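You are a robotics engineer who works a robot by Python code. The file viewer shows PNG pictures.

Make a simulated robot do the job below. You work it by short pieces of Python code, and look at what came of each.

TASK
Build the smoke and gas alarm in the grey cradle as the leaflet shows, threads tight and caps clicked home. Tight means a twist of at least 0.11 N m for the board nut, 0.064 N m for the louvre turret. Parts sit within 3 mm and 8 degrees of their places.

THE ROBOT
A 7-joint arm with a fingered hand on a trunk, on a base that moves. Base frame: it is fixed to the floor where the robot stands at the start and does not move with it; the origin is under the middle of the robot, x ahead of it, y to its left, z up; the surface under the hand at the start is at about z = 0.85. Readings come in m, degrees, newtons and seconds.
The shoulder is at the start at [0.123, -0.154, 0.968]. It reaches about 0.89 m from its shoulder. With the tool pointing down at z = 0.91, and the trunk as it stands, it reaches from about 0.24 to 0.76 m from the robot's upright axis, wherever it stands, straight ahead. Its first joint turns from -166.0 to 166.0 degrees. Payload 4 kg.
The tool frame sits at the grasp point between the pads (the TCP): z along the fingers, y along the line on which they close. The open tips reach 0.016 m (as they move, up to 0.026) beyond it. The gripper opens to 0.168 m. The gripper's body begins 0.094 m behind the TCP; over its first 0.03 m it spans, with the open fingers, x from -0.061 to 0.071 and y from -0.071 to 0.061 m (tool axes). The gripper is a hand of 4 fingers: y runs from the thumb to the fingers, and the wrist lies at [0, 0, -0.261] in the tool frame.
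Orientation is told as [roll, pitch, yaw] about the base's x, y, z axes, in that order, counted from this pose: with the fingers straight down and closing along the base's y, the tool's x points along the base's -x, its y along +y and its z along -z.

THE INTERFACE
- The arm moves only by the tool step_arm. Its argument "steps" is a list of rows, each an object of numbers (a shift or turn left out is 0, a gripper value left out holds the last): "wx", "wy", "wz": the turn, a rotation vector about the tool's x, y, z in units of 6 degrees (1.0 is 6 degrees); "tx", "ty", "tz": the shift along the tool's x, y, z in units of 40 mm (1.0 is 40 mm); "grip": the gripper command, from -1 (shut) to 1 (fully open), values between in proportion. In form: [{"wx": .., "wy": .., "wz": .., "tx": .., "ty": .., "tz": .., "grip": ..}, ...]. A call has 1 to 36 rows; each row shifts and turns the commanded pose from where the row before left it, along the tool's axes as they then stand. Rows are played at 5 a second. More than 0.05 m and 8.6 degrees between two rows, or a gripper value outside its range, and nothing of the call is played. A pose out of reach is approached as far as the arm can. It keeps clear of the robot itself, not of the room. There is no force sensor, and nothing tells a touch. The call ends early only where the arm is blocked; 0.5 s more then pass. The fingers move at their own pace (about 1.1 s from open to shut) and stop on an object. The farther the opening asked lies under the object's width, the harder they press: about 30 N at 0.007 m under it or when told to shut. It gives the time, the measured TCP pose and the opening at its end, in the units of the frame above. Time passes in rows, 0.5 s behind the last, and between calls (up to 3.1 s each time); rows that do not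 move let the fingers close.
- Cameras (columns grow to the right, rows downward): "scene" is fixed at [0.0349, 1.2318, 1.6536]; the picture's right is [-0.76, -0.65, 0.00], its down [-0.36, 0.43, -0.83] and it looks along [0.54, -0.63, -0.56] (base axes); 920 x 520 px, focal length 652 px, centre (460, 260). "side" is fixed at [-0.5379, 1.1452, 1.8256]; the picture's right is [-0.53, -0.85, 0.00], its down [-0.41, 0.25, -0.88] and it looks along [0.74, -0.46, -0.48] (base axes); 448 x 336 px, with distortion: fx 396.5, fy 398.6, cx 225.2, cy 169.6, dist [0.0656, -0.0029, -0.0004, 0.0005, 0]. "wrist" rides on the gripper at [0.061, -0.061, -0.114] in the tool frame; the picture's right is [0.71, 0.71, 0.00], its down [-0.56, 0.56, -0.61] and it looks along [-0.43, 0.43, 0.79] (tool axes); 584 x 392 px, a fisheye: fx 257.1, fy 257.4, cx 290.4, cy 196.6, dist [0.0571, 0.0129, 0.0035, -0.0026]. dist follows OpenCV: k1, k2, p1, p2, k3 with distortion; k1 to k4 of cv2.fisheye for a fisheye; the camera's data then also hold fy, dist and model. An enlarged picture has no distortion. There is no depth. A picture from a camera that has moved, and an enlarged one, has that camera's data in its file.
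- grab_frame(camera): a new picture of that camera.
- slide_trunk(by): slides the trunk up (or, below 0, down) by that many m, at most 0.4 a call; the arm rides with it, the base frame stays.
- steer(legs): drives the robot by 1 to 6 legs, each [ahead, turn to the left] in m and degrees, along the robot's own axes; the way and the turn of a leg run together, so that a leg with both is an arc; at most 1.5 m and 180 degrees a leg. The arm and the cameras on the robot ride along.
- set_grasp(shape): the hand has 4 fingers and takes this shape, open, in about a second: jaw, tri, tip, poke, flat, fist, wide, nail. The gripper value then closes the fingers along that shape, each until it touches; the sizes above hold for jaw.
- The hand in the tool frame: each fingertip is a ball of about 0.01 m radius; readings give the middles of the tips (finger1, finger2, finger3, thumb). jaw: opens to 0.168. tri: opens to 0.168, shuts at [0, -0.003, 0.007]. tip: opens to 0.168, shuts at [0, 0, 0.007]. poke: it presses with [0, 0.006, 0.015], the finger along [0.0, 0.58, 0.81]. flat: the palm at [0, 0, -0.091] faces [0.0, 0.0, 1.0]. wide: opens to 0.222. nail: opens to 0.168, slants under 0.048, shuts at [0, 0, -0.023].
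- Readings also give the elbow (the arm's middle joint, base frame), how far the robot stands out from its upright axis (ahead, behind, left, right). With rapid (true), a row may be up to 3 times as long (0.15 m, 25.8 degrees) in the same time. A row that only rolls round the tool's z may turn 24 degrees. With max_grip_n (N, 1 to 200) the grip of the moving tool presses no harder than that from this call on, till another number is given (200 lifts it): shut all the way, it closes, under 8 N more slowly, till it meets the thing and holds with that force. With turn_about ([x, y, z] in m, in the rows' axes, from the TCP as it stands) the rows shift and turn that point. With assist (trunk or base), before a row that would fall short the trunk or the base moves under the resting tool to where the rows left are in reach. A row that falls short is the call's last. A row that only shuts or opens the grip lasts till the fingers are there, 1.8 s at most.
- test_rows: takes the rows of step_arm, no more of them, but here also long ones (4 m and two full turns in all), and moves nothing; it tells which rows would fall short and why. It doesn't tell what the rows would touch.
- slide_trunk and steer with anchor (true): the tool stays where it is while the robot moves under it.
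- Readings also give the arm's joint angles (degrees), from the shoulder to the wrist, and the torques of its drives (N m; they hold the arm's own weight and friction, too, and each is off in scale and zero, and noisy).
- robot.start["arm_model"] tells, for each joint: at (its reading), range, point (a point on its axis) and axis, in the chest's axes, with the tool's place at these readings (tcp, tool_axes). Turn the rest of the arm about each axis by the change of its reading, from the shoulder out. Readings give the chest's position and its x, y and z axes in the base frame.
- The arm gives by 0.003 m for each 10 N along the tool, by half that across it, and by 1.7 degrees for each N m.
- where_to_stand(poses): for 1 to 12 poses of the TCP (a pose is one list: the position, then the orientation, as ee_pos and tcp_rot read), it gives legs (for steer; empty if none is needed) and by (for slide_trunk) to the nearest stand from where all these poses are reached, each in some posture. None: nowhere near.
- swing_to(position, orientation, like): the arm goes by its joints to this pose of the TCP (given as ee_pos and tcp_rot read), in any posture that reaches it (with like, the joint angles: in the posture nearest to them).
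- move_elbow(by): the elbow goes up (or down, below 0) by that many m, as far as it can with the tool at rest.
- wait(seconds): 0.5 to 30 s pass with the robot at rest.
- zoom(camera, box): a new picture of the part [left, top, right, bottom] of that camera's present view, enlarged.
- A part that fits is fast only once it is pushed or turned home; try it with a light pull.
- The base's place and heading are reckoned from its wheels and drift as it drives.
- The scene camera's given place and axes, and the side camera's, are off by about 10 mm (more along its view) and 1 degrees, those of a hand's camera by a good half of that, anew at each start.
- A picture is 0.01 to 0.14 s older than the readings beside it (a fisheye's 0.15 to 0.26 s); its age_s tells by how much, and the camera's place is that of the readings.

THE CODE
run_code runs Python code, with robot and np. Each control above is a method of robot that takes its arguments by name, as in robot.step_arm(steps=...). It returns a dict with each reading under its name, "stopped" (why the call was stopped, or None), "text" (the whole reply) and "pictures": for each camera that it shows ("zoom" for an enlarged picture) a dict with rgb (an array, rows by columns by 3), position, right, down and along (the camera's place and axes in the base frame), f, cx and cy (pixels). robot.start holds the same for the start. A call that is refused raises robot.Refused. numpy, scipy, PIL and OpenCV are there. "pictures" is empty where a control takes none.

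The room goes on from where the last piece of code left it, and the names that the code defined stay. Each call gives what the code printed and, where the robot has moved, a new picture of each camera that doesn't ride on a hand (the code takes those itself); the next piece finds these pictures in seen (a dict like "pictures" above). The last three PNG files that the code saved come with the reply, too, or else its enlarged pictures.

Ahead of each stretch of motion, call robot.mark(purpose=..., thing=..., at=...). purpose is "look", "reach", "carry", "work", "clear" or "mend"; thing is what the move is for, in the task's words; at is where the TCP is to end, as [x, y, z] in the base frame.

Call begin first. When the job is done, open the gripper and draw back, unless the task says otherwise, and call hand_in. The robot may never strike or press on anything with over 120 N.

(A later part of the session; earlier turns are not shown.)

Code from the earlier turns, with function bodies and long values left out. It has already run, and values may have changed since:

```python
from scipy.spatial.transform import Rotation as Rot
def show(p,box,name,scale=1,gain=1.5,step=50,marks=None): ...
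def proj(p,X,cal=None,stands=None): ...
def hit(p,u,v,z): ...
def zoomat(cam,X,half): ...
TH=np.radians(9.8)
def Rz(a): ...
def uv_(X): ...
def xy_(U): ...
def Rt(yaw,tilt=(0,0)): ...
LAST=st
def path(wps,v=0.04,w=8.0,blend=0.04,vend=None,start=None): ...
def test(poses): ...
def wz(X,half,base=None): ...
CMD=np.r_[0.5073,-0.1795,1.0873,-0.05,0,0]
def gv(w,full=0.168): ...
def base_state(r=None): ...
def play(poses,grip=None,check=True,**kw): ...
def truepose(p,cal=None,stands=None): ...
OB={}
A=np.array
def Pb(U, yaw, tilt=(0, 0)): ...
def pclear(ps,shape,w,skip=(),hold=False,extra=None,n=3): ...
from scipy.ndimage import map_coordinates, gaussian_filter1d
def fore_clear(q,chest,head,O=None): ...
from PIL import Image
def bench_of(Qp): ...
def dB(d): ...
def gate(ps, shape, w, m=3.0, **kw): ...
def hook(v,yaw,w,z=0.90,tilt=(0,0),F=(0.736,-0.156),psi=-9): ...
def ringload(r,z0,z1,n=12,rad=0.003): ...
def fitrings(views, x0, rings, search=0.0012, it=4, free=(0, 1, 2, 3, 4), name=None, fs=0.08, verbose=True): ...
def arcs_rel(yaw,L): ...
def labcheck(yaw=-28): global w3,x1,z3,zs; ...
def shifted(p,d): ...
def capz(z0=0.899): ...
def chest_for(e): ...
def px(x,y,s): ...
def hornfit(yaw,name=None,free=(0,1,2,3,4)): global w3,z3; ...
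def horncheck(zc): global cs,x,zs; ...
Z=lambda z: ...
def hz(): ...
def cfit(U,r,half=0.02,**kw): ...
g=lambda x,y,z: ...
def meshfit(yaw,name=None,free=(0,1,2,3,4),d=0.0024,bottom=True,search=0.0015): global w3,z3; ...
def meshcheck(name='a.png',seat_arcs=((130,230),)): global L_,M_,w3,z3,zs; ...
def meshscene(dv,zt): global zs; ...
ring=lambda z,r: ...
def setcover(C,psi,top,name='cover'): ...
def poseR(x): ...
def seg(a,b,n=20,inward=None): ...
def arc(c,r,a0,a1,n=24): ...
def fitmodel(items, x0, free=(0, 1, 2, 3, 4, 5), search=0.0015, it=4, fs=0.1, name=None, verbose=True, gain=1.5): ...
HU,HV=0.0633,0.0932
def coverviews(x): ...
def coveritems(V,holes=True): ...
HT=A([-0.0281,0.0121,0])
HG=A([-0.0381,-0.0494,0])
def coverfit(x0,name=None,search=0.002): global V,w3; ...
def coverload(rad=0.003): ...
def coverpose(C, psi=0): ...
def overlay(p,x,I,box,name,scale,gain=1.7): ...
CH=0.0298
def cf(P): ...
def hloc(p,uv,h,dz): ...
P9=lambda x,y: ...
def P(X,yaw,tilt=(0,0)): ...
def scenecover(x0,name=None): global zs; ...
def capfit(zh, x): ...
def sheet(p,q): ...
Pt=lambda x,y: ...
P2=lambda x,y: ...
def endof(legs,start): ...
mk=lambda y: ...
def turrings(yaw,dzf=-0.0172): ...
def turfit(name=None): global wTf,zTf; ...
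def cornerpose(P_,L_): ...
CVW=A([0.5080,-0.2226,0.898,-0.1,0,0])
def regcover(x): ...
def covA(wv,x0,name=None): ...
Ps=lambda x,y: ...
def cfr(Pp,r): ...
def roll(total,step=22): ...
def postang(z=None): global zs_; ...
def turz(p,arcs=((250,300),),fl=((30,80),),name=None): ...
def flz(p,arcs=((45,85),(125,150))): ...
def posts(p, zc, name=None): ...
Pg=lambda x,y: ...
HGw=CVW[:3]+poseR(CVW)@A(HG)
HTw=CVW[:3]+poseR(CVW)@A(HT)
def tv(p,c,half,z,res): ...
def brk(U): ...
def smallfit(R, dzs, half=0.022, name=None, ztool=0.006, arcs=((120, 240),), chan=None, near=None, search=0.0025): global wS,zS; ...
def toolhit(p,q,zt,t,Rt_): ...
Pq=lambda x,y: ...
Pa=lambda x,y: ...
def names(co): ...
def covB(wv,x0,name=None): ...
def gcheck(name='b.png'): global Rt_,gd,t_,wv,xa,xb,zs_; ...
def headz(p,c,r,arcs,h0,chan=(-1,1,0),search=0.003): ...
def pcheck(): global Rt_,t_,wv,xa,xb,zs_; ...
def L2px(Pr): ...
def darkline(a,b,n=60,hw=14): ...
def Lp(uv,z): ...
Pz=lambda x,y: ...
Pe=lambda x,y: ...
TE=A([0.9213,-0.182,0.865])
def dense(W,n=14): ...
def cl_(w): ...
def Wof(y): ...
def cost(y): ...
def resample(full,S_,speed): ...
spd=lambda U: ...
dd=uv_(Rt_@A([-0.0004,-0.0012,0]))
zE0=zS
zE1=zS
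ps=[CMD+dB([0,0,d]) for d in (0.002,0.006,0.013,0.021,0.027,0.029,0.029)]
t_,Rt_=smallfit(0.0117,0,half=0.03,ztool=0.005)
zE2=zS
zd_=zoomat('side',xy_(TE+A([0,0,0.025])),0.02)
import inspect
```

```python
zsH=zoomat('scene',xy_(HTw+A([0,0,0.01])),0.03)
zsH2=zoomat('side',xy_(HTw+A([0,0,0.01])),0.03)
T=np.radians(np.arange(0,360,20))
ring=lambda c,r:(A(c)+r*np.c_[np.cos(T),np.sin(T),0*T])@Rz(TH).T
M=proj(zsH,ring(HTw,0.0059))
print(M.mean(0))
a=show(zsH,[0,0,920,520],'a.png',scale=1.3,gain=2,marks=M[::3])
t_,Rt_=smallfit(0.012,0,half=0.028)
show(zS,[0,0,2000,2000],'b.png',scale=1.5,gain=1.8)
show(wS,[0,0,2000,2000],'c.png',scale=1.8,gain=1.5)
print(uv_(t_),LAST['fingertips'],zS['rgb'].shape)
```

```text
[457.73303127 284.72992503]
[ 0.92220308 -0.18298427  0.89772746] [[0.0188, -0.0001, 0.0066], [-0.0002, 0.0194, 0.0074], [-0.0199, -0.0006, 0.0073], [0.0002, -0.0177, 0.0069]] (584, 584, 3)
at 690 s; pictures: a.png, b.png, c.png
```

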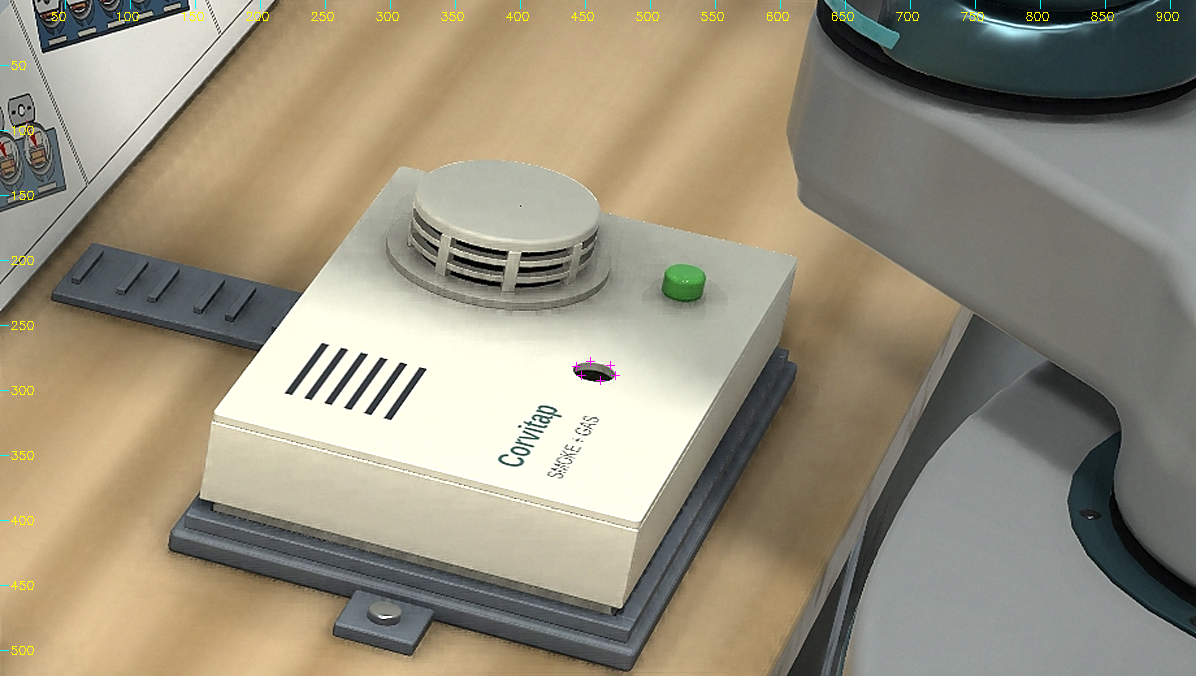

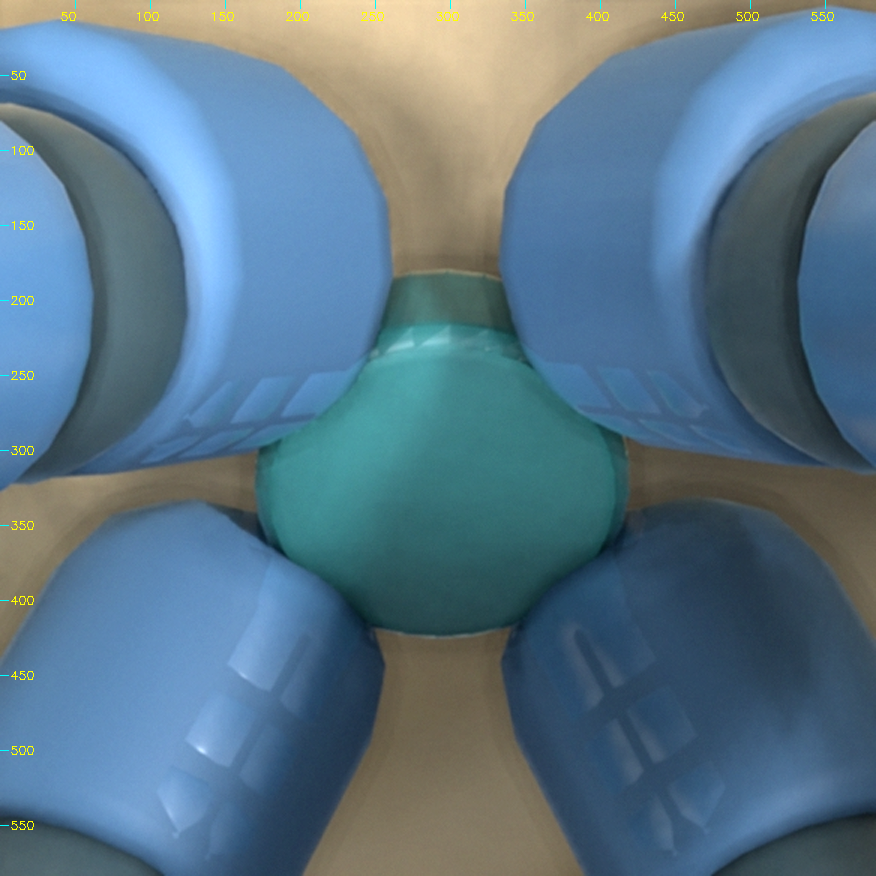

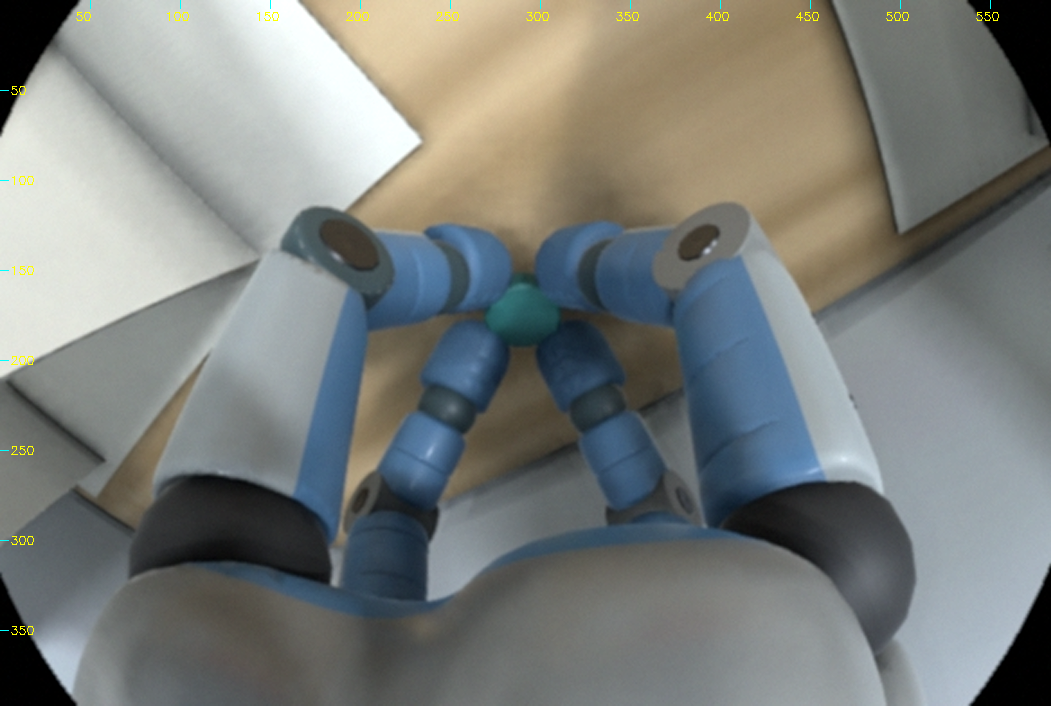

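```python
zS0=zS; tS0,RS0=t_,Rt_
pts=[(257,478),(629,478),(443,636),(443,324),(400,632),(490,633),(262,510),(624,510),(405,328),(490,326)]
for zt in (0.006,0.007,0.008,0.009):
    Pp=A([toolhit(zS,px(x,y,1.5),zt,t_,Rt_)[:2] for x,y in pts]); c,r=cf(Pp); print(zt,(c*1000).round(2),round(r*1000,2),((np.linalg.norm(Pp-c,axis=1)-r)*1000).round(2))
for zt in (0.012,0.013,0.014,0.015):
    print(zt,(toolhit(zS,px(443,270,1.5),zt,t_,Rt_)*1000).round(2))
hh=fitrings([zsH],np.r_[HTw,0,0],[[(0,0.0059,[(0,360)],1)]],search=0.002,free=(0,1),name='a.png')
print((hh[:3]-HTw)*1000)
YH=-80
wps=[Pb([0.905,-0.16,0.945],-72),Pb([0.86,-0.088,1.0],-72),Pb([0.765,-0.068,0.995],-72),Pb([0.52,-0.195,0.962],YH),Pb([HTw[0],HTw[1],0.945],YH),Pb([HTw[0],HTw[1],0.927],YH)]
full=path(wps,v=0.002,w=0.5,blend=0.03)
S_=np.r_[0,np.cumsum(np.linalg.norm(np.diff(A([CMD]+full)[:,:3],axis=0),axis=1))]; full=[CMD.copy()]+full
ps=resample(full,S_,spd); print(len(ps))
for Q_ in ps: print(bench_of(Q_)[0].round(4),round(Q_[3],1))
gate(ps,'jaw',0.024,m=-100); test(ps)
```

```text
0.006 [-0.76  0.93] 11.91 [ 0.03 -0.02 -0.03 -0.03 -0.    0.14 -0.07 -0.12 -0.07  0.17]
0.007 [-1.22  1.39] 12.01 [ 0.03 -0.02 -0.03 -0.03 -0.    0.14 -0.07 -0.12 -0.07  0.17]
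0.008 [-1.69  1.85] 12.11 [ 0.03 -0.02 -0.03 -0.03 -0.    0.14 -0.07 -0.12 -0.07  0.17]
0.009 [-2.15  2.31] 12.21 [ 0.03 -0.02 -0.03 -0.03 -0.    0.14 -0.08 -0.12 -0.07  0.18]
0.012 [ 8.01 -7.83 12.  ]
0.013 [ 7.64 -7.46 13.  ]
0.014 [ 7.27 -7.09 14.  ]
0.015 [ 6.9  -6.72 15.  ]
c [ 0.48013 -0.20942  0.898  ] tilt deg [0. 0.] med 0.083 inl 0.71
[0.20656593 1.03502216 0.        ]
24
[ 0.9174 -0.1772  0.909 ] -75.3
[ 0.9108 -0.168   0.9278] -75.3
[ 0.9029 -0.1564  0.9447] -75.3
[ 0.8938 -0.142   0.9586] -75.3
[ 0.884  -0.1264  0.9706] -75.3
[ 0.8742 -0.1108  0.9826] -75.3
[ 0.8618 -0.0961  0.993 ] -75.3
[ 0.8434 -0.0855  0.9982] -75.3
[ 0.8221 -0.08    0.998 ] -75.3
[ 0.8006 -0.0755  0.9969] -75.3
[ 0.779  -0.0723  0.9956] -75.3
[ 0.757  -0.0747  0.9936] -75.7
[ 0.7331 -0.0845  0.9907] -76.3
[ 0.7063 -0.0984  0.9871] -77.2
[ 0.6752 -0.1146  0.9829] -78.2
[ 0.6399 -0.1328  0.9782] -79.4
[ 0.6047 -0.1511  0.9734] -80.5
[ 0.5694 -0.1694  0.9687] -81.7
[ 0.5341 -0.1875  0.9636] -82.8
[ 0.4989 -0.2031  0.9531] -83.3
[ 0.4815 -0.2099  0.9415] -83.3
[ 0.4799 -0.2105  0.9329] -83.3
[ 0.4799 -0.2105  0.9289] -83.3
[ 0.4799 -0.2105  0.927 ] -83.3
clearance [(12.3, 'cover', 'f19', 95), (14.0, 'turB', 'f37', 95), (19.7, 'turF', 'f38', 95)]
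every row is in reach
fingertips at the last pose, as now bent (base frame): [[0.494, -0.135, 0.921], [0.516, -0.151, 0.921], [0.498, -0.174, 0.921], [0.478, -0.156, 0.921]]
at 690 s; pictures: scene, side, a.png
```

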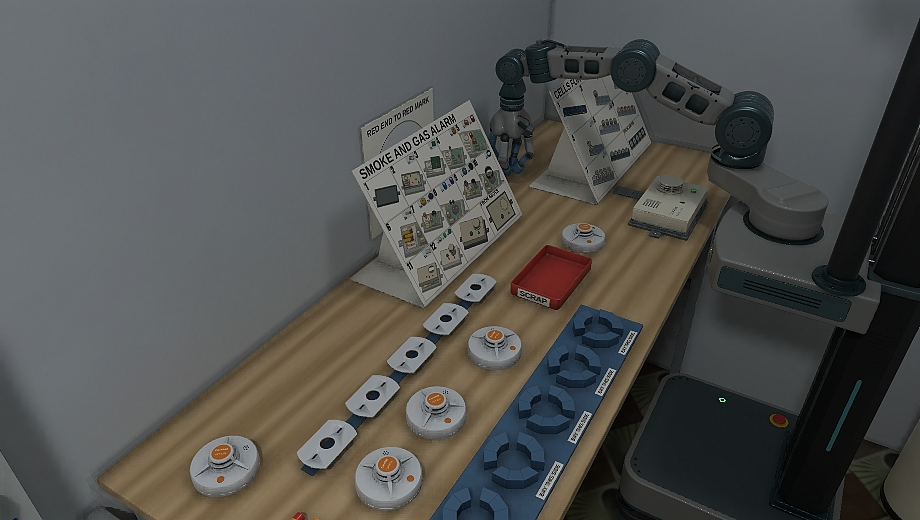

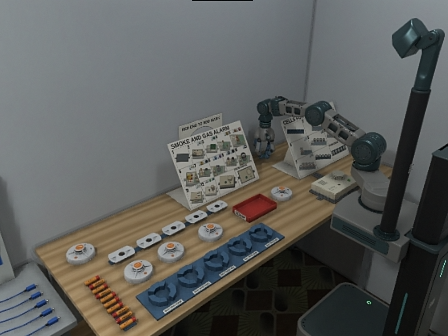

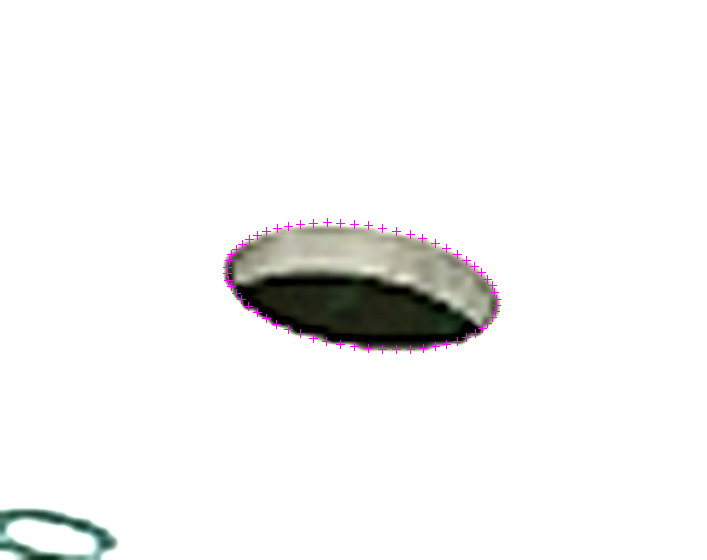

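```python
for y in (-80,-95,-100,-105,-110,-115,-120,-130):
    r_=[]
    for z,w in ((0.914,0.020),(0.914,0.030),(0.914,0.0)):
        c=pclear([Pb([HTw[0],HTw[1],z],y)],'jaw',[w],skip=('cover','cradle')) if 'skip' in inspect.signature(pclear).parameters or True else None
        r_.append(c[:2])
    print(y,r_)
```

```text
-80 [[(12.4, 'turF', 'f37', 0), (12.6, 'turB', 'f37', 0)], [(10.4, 'turB', 'f37', 0), (10.5, 'turF', 'f38', 0)], [(16.8, 'turF', 'f37', 0), (17.4, 'turB', 'f35', 0)]]
-95 [[(11.5, 'turB', 'f27', 0), (11.6, 'turF', 'f27', 0)], [(9.0, 'turB', 'f27', 0), (9.5, 'turF', 'f28', 0)], [(16.2, 'turF', 'f27', 0), (16.4, 'turB', 'f25', 0)]]
-100 [[(9.4, 'turB', 'f27', 0), (10.1, 'turF', 'f27', 0)], [(6.5, 'turB', 'f27', 0), (7.7, 'turF', 'f28', 0)], [(14.7, 'turB', 'f25', 0), (15.1, 'turF', 'f27', 0)]]
-105 [[(7.4, 'turB', 'f26', 0), (8.8, 'turF', 'f27', 0)], [(4.1, 'turB', 'f27', 0), (6.2, 'turF', 'f28', 0)], [(13.2, 'turB', 'f25', 0), (14.2, 'turF', 'f27', 0)]]
-110 [[(5.6, 'turB', 'f26', 0), (7.7, 'turF', 'f27', 0)], [(2.1, 'turB', 'f27', 0), (4.9, 'turF', 'f28', 0)], [(11.9, 'turB', 'f25', 0), (13.5, 'turF', 'f27', 0)]]
-115 [[(4.1, 'turB', 'f26', 0), (6.9, 'turF', 'f27', 0)], [(0.3, 'turB', 'f27', 0), (3.9, 'turF', 'f28', 0)], [(10.9, 'turB', 'f25', 0), (12.9, 'turF', 'f27', 0)]]
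-120 [[(3.0, 'turB', 'f26', 0), (6.4, 'turF', 'f27', 0)], [(-1.0, 'turB', 'f27', 0), (3.2, 'turF', 'f28', 0)], [(10.1, 'turB', 'f25', 0), (12.4, 'turF', 'f27', 0)]]
-130 [[(1.9, 'turB', 'f26', 0), (5.9, 'turF', 'f27', 0)], [(-2.2, 'turB', 'f27', 0), (2.5, 'turF', 'f28', 0)], [(9.4, 'turB', 'f25', 0), (12.0, 'turF', 'f27', 0)]]
at 690 s; pictures: none, as the robot has not moved
```

```python
YH=-103
cT=A([-0.0006,0.00085,0.0])
off=Rz(-TH)@Rt(YH,(0,0))@cT; print(off)
Ht=HTw-off+A([0.0001,0.0003,0])
wps=[Pb([0.905,-0.16,0.945],-72),Pb([0.86,-0.088,1.0],-72),Pb([0.765,-0.068,0.995],-72),Pb([0.52,-0.190,0.962],YH+3),Pb([Ht[0],Ht[1],0.948],YH),Pb([Ht[0],Ht[1],0.925],YH)]
full=path(wps,v=0.002,w=0.5,blend=0.03)
S_=np.r_[0,np.cumsum(np.linalg.norm(np.diff(A([CMD]+full)[:,:3],axis=0),axis=1))]; full=[CMD.copy()]+full
ps=resample(full,S_,spd); ps.append(ps[-1].copy()); print(len(ps))
print(pclear(ps[:16],'jaw',0.024))
gate(ps,'jaw',0.024,m=8)
robot.mark(purpose='carry',thing='teal button',at=[float(a) for a in ps[-1][:3]])
r=play(ps)
t_,Rt_=smallfit(0.012,0,half=0.028); wv=wS
print(uv_(t_),LAST['fingertips'],LAST.get('gripper_width'))
zs_=zoomat('scene',xy_(HTw+A([0,0,0.01])),0.03)
Image.fromarray(np.hstack([show(zS0,[150,150,450,450],None,scale=2,gain=1.8),show(zS,[150,150,450,450],None,scale=2,gain=1.5)])).save('a.png')
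show(wv,[0,0,2000,2000],'b.png',scale=1.8,gain=1.2)
show(zs_,[400,200,520,320],'c.png',scale=7,gain=2,step=10)
```

```text
[ 0.00055107 -0.00088251  0.        ]
25
[(21.3, 'L1', 'f13', 4), (21.4, 'L2', 'palm', 5), (39.9, 'back', 'f23', 0)]
clearance [(10.0, 'turB', 'f27', 95), (10.3, 'cover', 'f19', 95), (16.6, 'turF', 'f28', 95)]
t 695.2 stopped None ee [0.4949, -0.1519, 0.9267] [0.3, 0.0, -106.3] w 0.019 
 q [97.3, -120.6, -1.1, 135.5, 0.3, 45.3, 45.9] tau [-0.02, 0.05, -6.22, -4.82, -0.08, -0.12, 0.02] chest [0.2088, -0.124, 1.0998]
 meas-cmd mm [-0.9  1.1  1.7] deg [-0.02 -0.08 -0.29]
[ 0.47818859 -0.20902181  0.92667541] [[0.0187, -0.0004, 0.0065], [-0.0002, 0.0194, 0.0074], [-0.0199, -0.0005, 0.0063], [0.0, -0.0185, 0.0061]] None
at 695 s; pictures: scene, side, a.png, b.png, c.png
```

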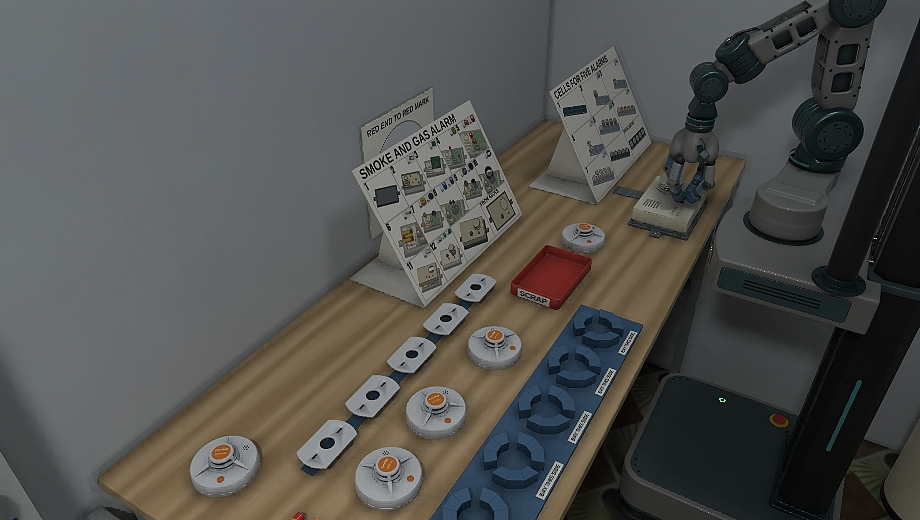

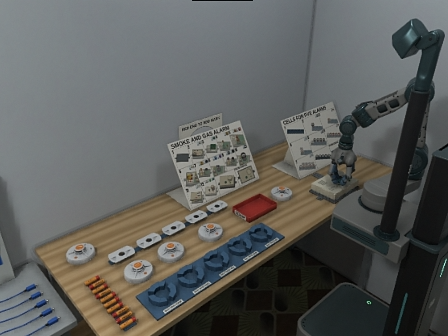

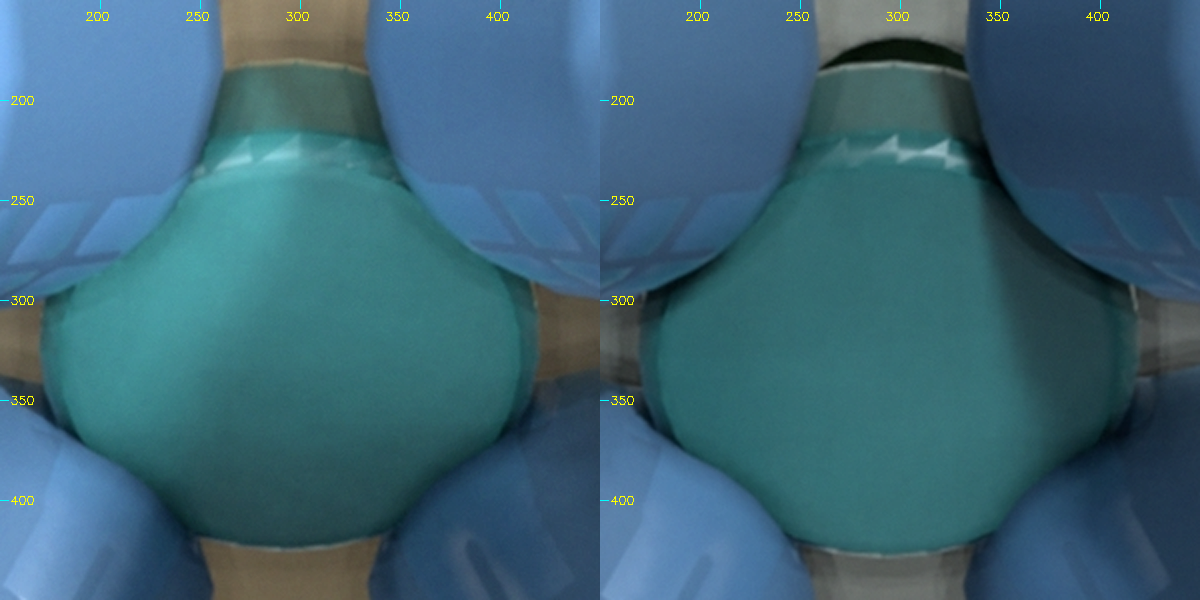

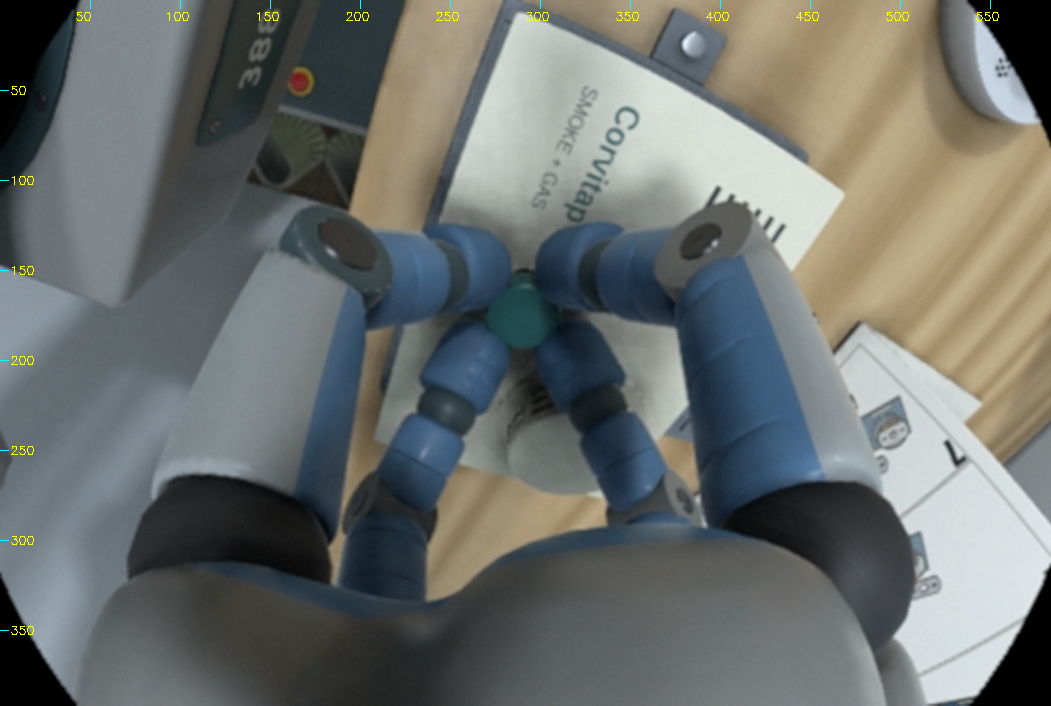

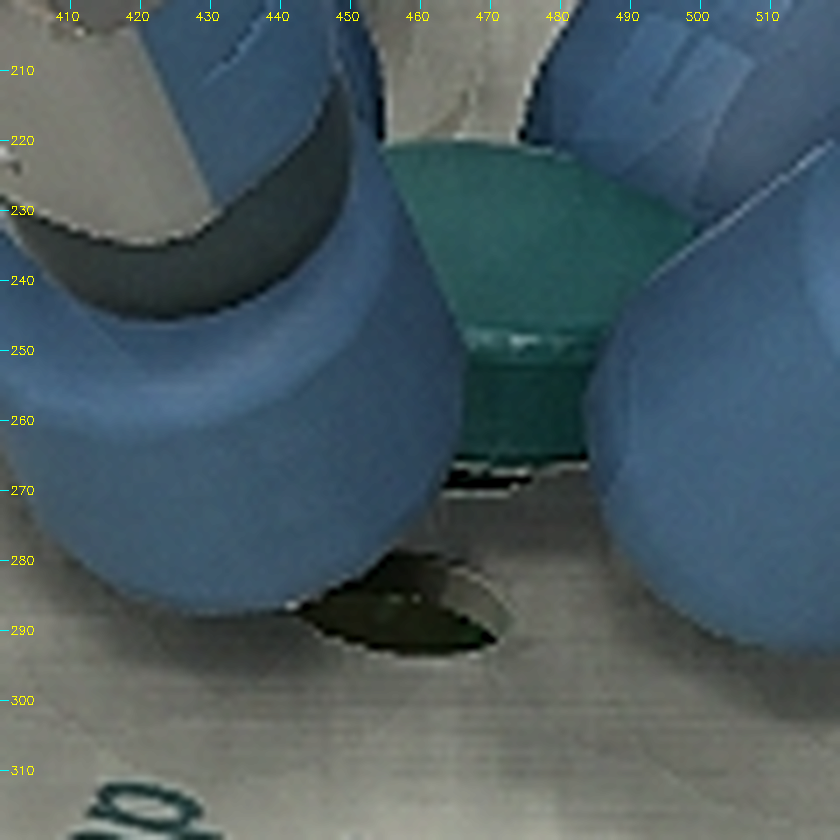

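```python
def covC(wv,x0,name=None,hole=True):
    R_=poseR(x0)
    Vv=[wz(xy_(x0[:3]+R_@A(c)),h,wv) for c,h in (([-0.05,0.06,0],0.04),([0.035,0.07,0],0.045),([-0.05,-0.07,0],0.04))]+[zS]
    Iv=[(Vv[0],seg([-HU,0.085,0],[-HU,0.04,0],30),-1),(Vv[0],seg([-0.02,HV,0],[-0.058,HV,0],20),-1),(Vv[1],seg([0.058,HV,0],[0.0,HV,0],30),-1,(0,0,1)),
        (Vv[1],seg([HU,0.05,0],[HU,0.088,0],30),-1,(0,0,1)),(Vv[2],seg([-HU,-0.04,0],[-HU,-0.085,0],20),0,(-1,0,1))]
    if hole: Iv.append((Vv[3],arc(HT,0.00587,112-32,112+32,24),1))
    x=fitmodel(Iv,x0,search=0.0025,name=name,gain=1.2); x2=fitmodel(Iv,np.r_[x[:4],0,0],search=0.001,free=(0,1,2,3))
    return x,x2
xa,xb=covC(wv,CVW+A([-0.001,0.001,0,0,0,0]),'a.png')
def btn(zS,t,R,name=None):
    # centre of the head in the tool frame from the wall's upper edge (far and side silhouettes) 
    g=zS['rgb'].astype(float); g=g[...,1]-g[...,0]*0.5-g[...,2]*0.5
    out=[]
    for ang in list(range(118,153,4))+list(range(36,54,3))+list(range(218,236,3)):
        s=np.linspace(0.0105,0.0135,61); Pt=np.c_[cT[0]+s*np.cos(np.radians(ang)),cT[1]+s*np.sin(np.radians(ang)),0*s+0.0062]
        q=proj(zS,t+Pt@R.T); I=map_coordinates(g,[q[:,1],q[:,0]],order=1); j=(-gaussian_filter1d(I,2,order=1))[3:-3].argmax()+3; out.append(np.r_[Pt[j,:2],q[j]])
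    out=A(out); c,r=cf(out[:,:2]); print('head',(c*1000).round(2),round(r*1000,2),(np.abs(np.linalg.norm(out[:,:2]-c,axis=1)-r).max()*1000).round(2))
    if name: show(zS,[150,150,450,450],name,scale=2.5,gain=1.5,marks=out[:,2:])
    return c,r
c0_,_=btn(zS0,tS0,RS0); c1_,_=btn(zS,t_,Rt_,'b.png')
for x_ in (xa,xb):
    print('stem bottom - hole',((uv_(t_+Rt_@A([*c1_,0.018]))-(x_[:3]+poseR(x_)@A(HT)))*1000).round(2))
# direct: hole arc in the zoom
pts=[(822,66),(835,56),(860,44),(897,39),(930,43),(955,53),(966,60)]
Pp=A([uv_(hit(zS,(x-600+.5)/2-.5+150,(y+.5)/2-.5+150,xb[2]))[:2] for x,y in pts]); print(cf(Pp),cfr(Pp,0.00587),xb[:3]+poseR(xb)@A(HT))
```

```text
pose [ 0.5079  -0.22219  0.89863] [-0.12  1.27 -0.03] med 0.049 per edge [0.03, 0.71, -0.08, -0.0, 0.0, 0.03]
pose [ 0.50788 -0.22255  0.89877] [-0.11  0.    0.  ] med 0.098 per edge [0.02, 0.04, -0.61, 0.13, -0.02, 0.02]
head [-1.04  0.88] 11.84 0.61
head [-1.08  1.36] 11.83 0.48
stem bottom - hole [-0.69 -0.55  9.44]
stem bottom - hole [-0.67 -0.19  9.91]
(array([ 0.47941711, -0.2104984 ]), np.float64(0.005844072800246861)) [ 0.47942931 -0.21052534] [ 0.47980677 -0.21039009  0.89877137]
at 695 s; pictures: a.png, b.png
```

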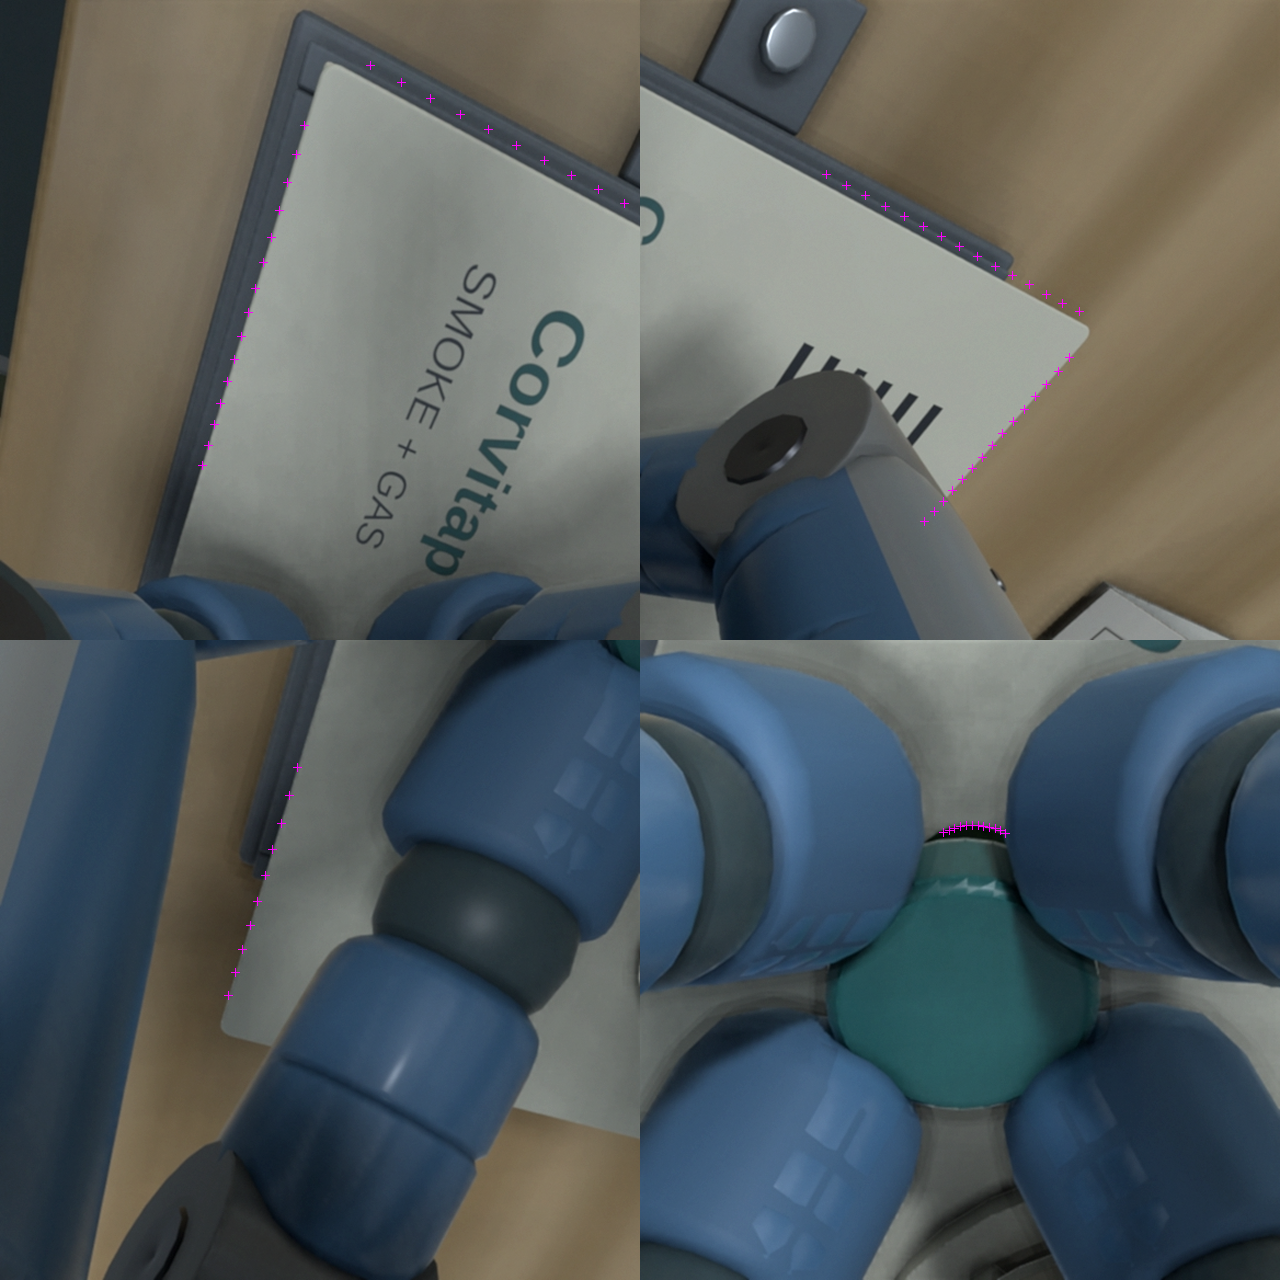

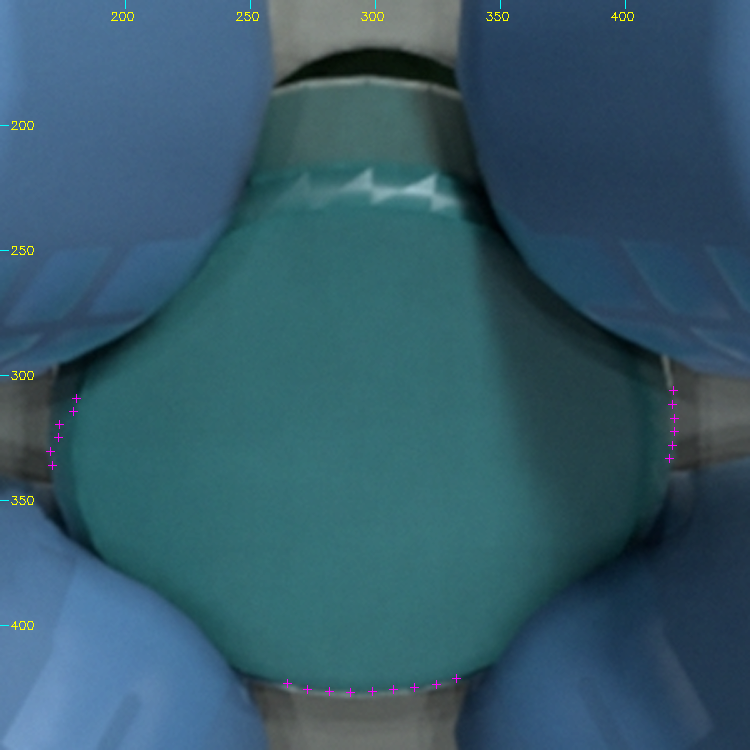

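```python
Cn=A([[HU,HV,0],[-HU,HV,0],[-HU,-HV,0],[HU,-HV,0]])
M=proj(zsH,(CVW[:3]+Cn@poseR(CVW).T)@Rz(TH).T)
show(zsH,[100,100,680,480],'a.png',scale=2,gain=1.4,marks=M)
M=proj(wv,(xb[:3]+Cn@poseR(xb).T)@Rz(TH).T)
show(wv,[180,0,500,300],'b.png',scale=3.5,gain=1.2,marks=M)
print(uv_(truepose(wv)[0])-xb[:3])
```

```text
[-0.05948921  0.0855883   0.14190944]
at 695 s; pictures: a.png, b.png
```

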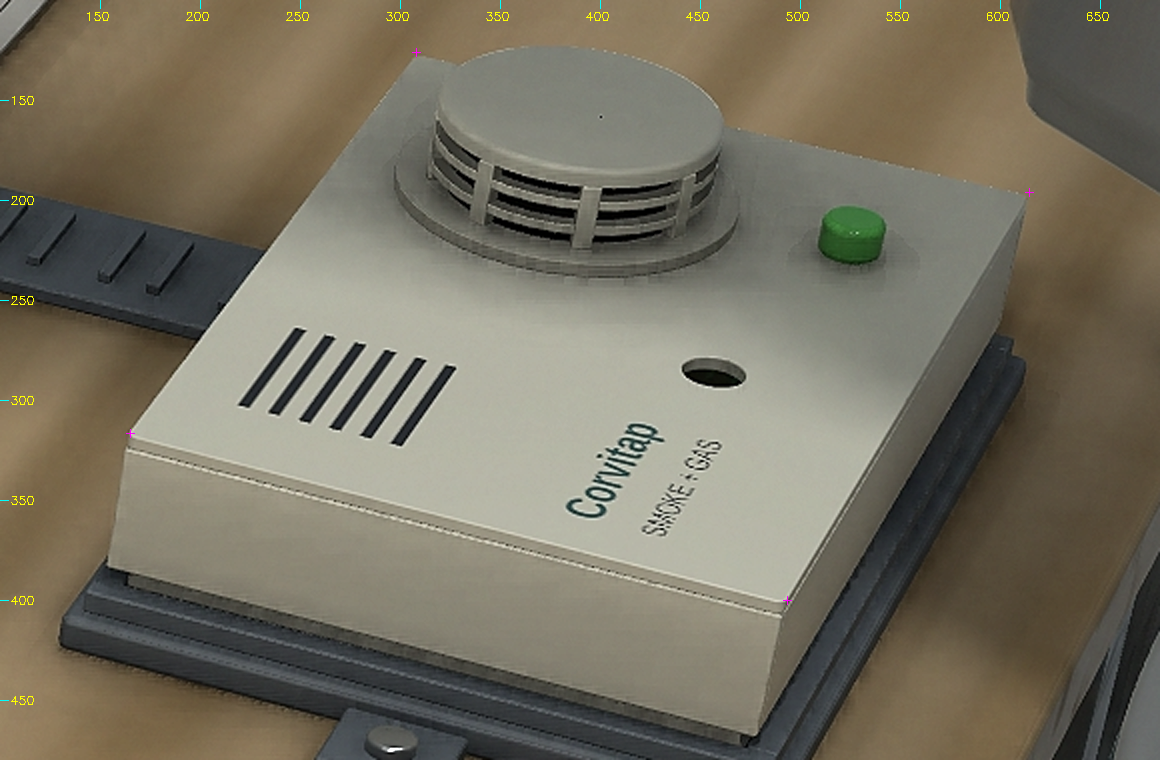

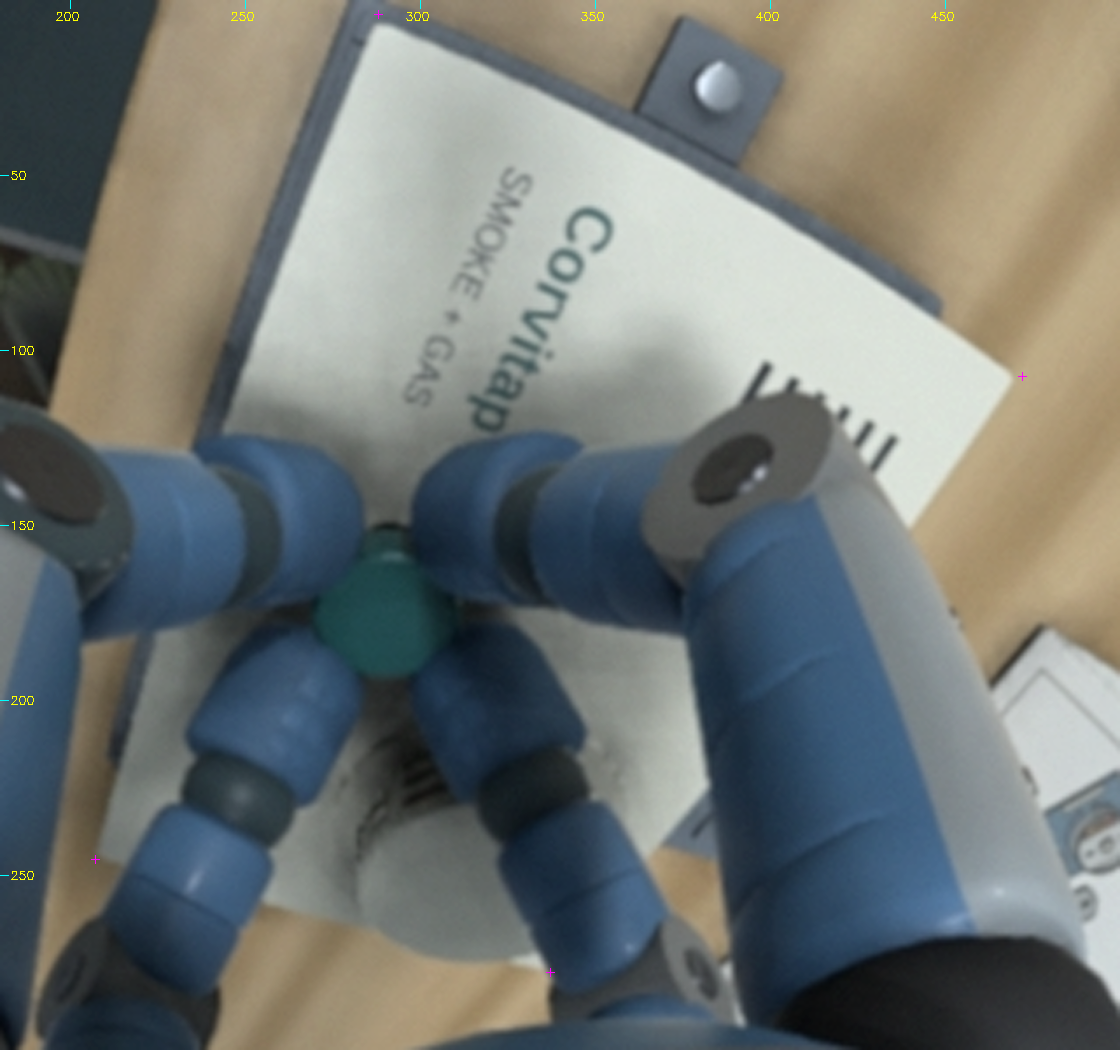

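```python
def covC(wv,x0,name=None,hole=True):
    R_=poseR(x0)
    Vv=[wz(xy_(x0[:3]+R_@A(c)),h,wv) for c,h in (([-0.05,0.06,0],0.04),([0.035,0.07,0],0.045),([-0.04,-0.07,0],0.05))]+[zS]
    Iv=[(Vv[0],seg([-HU,0.085,0],[-HU,0.04,0],30),-1),(Vv[0],seg([-0.02,HV,0],[-0.058,HV,0],20),-1),(Vv[1],seg([0.058,HV,0],[0.0,HV,0],30),-1,(0,0,1)),
        (Vv[1],seg([HU,0.06,0],[HU,0.088,0],30),-1,(0,0,1)),(Vv[2],seg([-HU,-0.04,0],[-HU,-0.085,0],20),0,(-1,0,1)),
        (Vv[2],seg([-0.060,-HV,0],[-0.053,-HV,0],10),0,(-1,0,1)),(Vv[2],seg([-0.012,-HV,0],[0.006,-HV,0],20),0,(-1,0,1))]
    if hole: Iv.append((Vv[3],arc(HT,0.00587,112-32,112+32,24),1))
    x=fitmodel(Iv,x0,search=0.003,name=name,gain=1.2); x2=fitmodel(Iv,np.r_[x[:4],0,0],search=0.002,free=(0,1,2,3))
    return x,x2
xa,xb=covC(wv,CVW+A([0,-0.0015,0,0,0,0]),'a.png')
for x_ in (xa,xb):
    print('stem bottom - hole',((uv_(t_+Rt_@A([-0.0008,0.0011,0.018]))-(x_[:3]+poseR(x_)@A(HT)))*1000).round(2))
print(Rot.from_matrix(Rz(-TH)@Rt_).as_matrix()[:,2])
```

```text
pose [ 0.50782 -0.2234   0.89723] [-0.13 -0.02 -0.02] med 0.004 per edge [0.0, 0.0, -0.0, -0.0, -0.04, 0.14, 0.0, -0.0]
pose [ 0.50782 -0.2234   0.89724] [-0.13  0.    0.  ] med 0.035 per edge [0.0, 0.0, -0.03, -0.0, -0.04, 0.16, -0.02, 0.0]
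stem bottom - hole [-0.75  1.01 11.47]
stem bottom - hole [-0.75  1.01 11.45]
[ 0.00586778 -0.00231032 -0.99998012]
at 695 s; pictures: a.png
```

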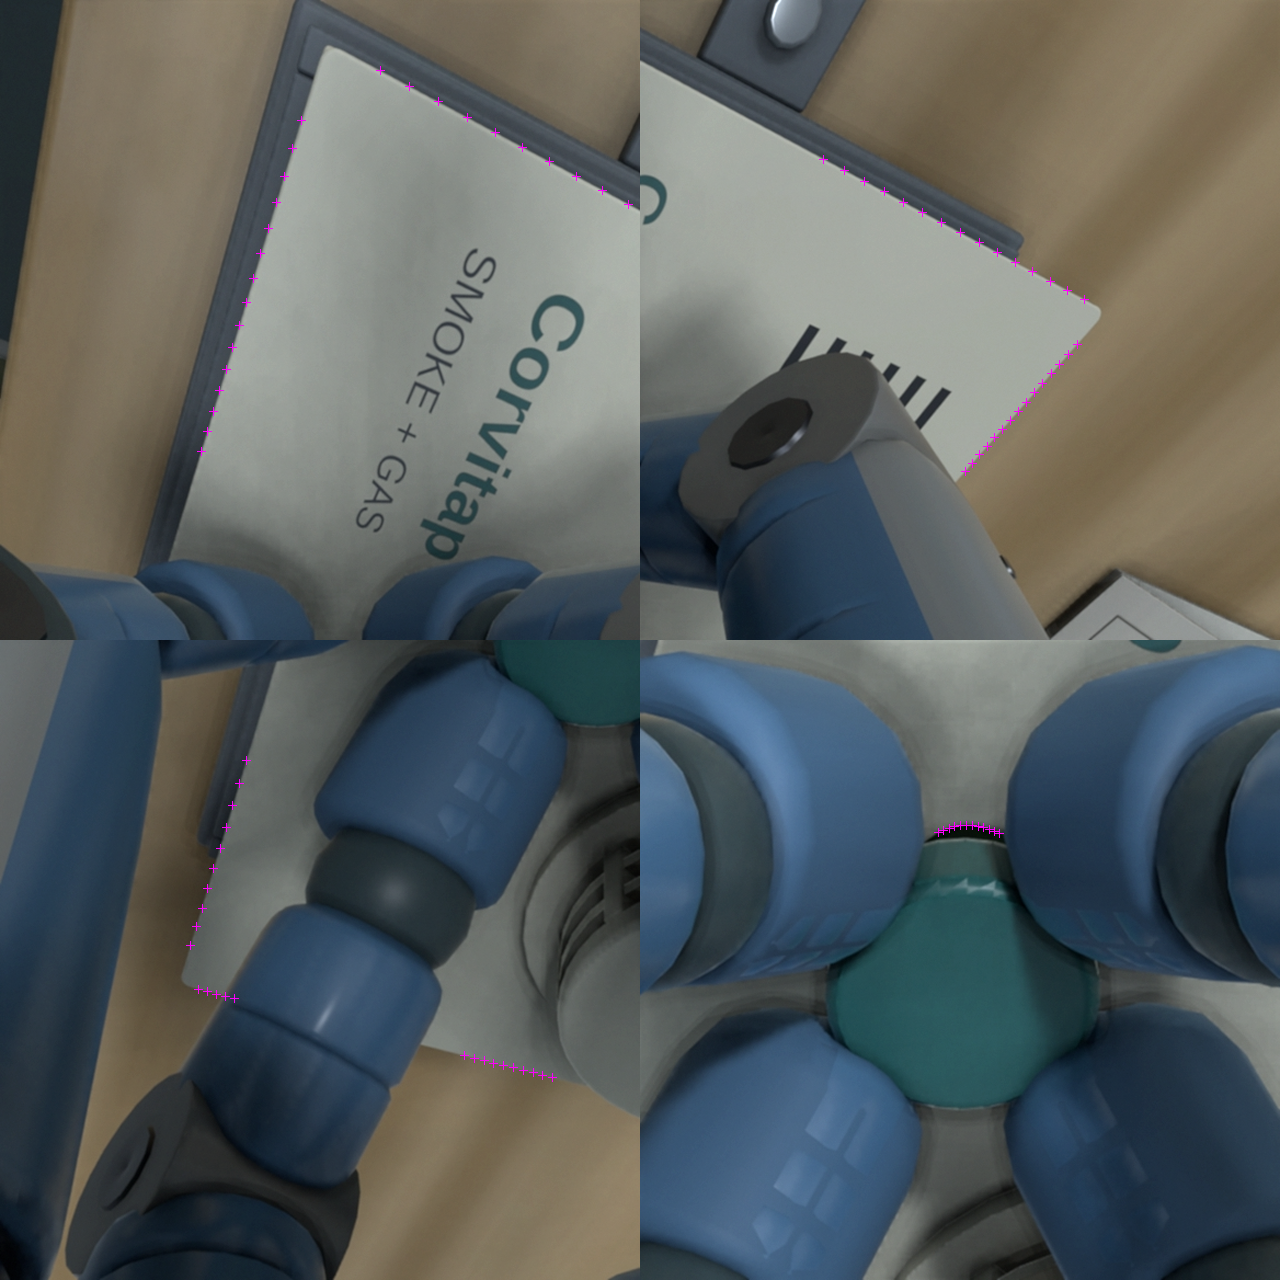

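```python
T=np.radians(np.arange(0,360,10))
def ringp(c,r): return (A(c)+r*np.c_[np.cos(T),np.sin(T),0*T])@Rz(TH).T
def bover(zs_,d,name):
    b=hh[:3]+d
    M=np.vstack([proj(zs_,ringp(b,0.0055)),proj(zs_,ringp(b+A([0,0,0.0053]),0.0119)),proj(zs_,ringp(b+A([0,0,0.0118]),0.0119)),proj(zs_,ringp(hh[:3],0.0059))])
    show(zs_,[425,210,515,305],name,scale=10,gain=2.5,step=10,marks=M)
bover(zs_,A([-0.00075,0.001,0.0115]),'a.png')
```

```text
at 695 s; pictures: a.png
```

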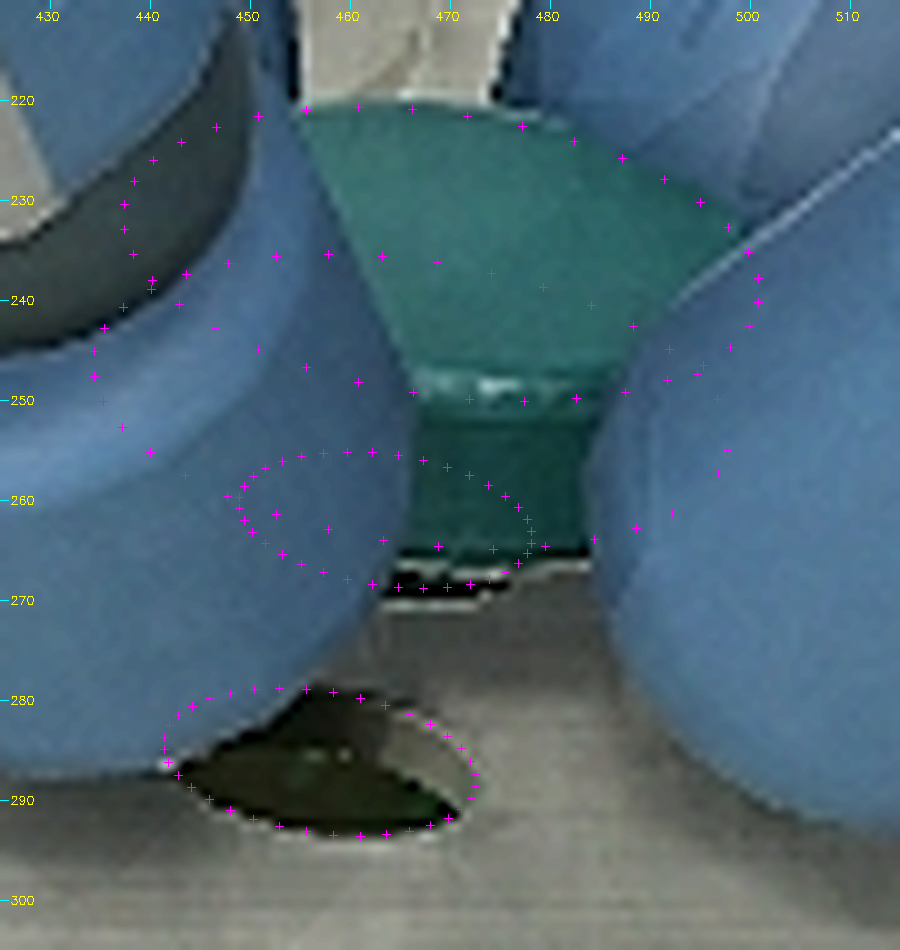

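```python
Q1=CMD+dB([0.00075,-0.0009,-0.008])
ps=[CMD+(Q1-CMD)*f for f in (0.4,0.8,1,1)]
gate(ps,'jaw',0.022,m=5,skip=('cover',))
robot.mark(purpose='carry',thing='teal button',at=[float(a) for a in Q1[:3]])
r=play(ps)
def tcheck(name='a.png'):
    global t_,Rt_,wv,xa,xb,zs_,gd
    t_,Rt_=smallfit(0.012,0,half=0.028); wv=wS; xa,xb=covC(wv,xb,'c.png',hole=False)
    gd=uv_(t_+Rt_@A([-0.0009,0.0012,0.0184]))-(xb[:3]+poseR(xb)@A(HT)); print('stem bottom - hole',(gd*1000).round(2),LAST['fingertips'])
    zs_=zoomat('scene',xy_(HTw+A([0,0,0.01])),0.03)
    b=hh[:3]+gd
    M=np.vstack([proj(zs_,ringp(b,0.0055)),proj(zs_,ringp(b+A([0,0,0.0053]),0.0119)),proj(zs_,ringp(b+A([0,0,0.012]),0.0119))])
    show(zs_,[420,225,510,310],name,scale=10,gain=2.5,step=10,marks=M[::2])
    Image.fromarray(np.hstack([show(zS0,[150,150,450,450],None,scale=2,gain=1.8),show(zS,[150,150,450,450],None,scale=2,gain=1.5)])).save('b.png')
tcheck()
```

```text
clearance [(7.8, 'turB', 'f27', 10), (10.9, 'turF', 'f28', 11), (17.6, 'greenS', 'f37', 11)]
t 696.2 stopped None ee [0.497, -0.1529, 0.918] [0.3, 0.0, -106.3] w 0.019 
 q [97.0, -120.2, 0.2, 136.1, 0.3, 43.5, 45.8] tau [0.31, -0.13, -6.73, -4.96, -0.03, -0.02, 0.03] chest [0.2089, -0.124, 1.0998]
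 meas-cmd mm [0.3 0.9 1. ] deg [-0.02 -0.08 -0.29]
pose [ 0.50891 -0.22294  0.89756] [-0.18 -0.18  0.03] med 0.003 per edge [-0.0, 0.0, -0.0, 0.0, 0.0, -0.02, 0.0]
pose [ 0.50894 -0.22294  0.89772] [-0.18  0.    0.  ] med 0.034 per edge [0.0, 0.04, -0.0, -0.03, -0.03, 0.28, 0.23]
stem bottom - hole [-0.19  0.35  1.76] [[0.0187, -0.0004, 0.0065], [-0.0002, 0.0194, 0.0074], [-0.0199, -0.0005, 0.0063], [0.0, -0.0185, 0.0061]]
at 696 s; pictures: scene, side, c.png, a.png, b.png
```

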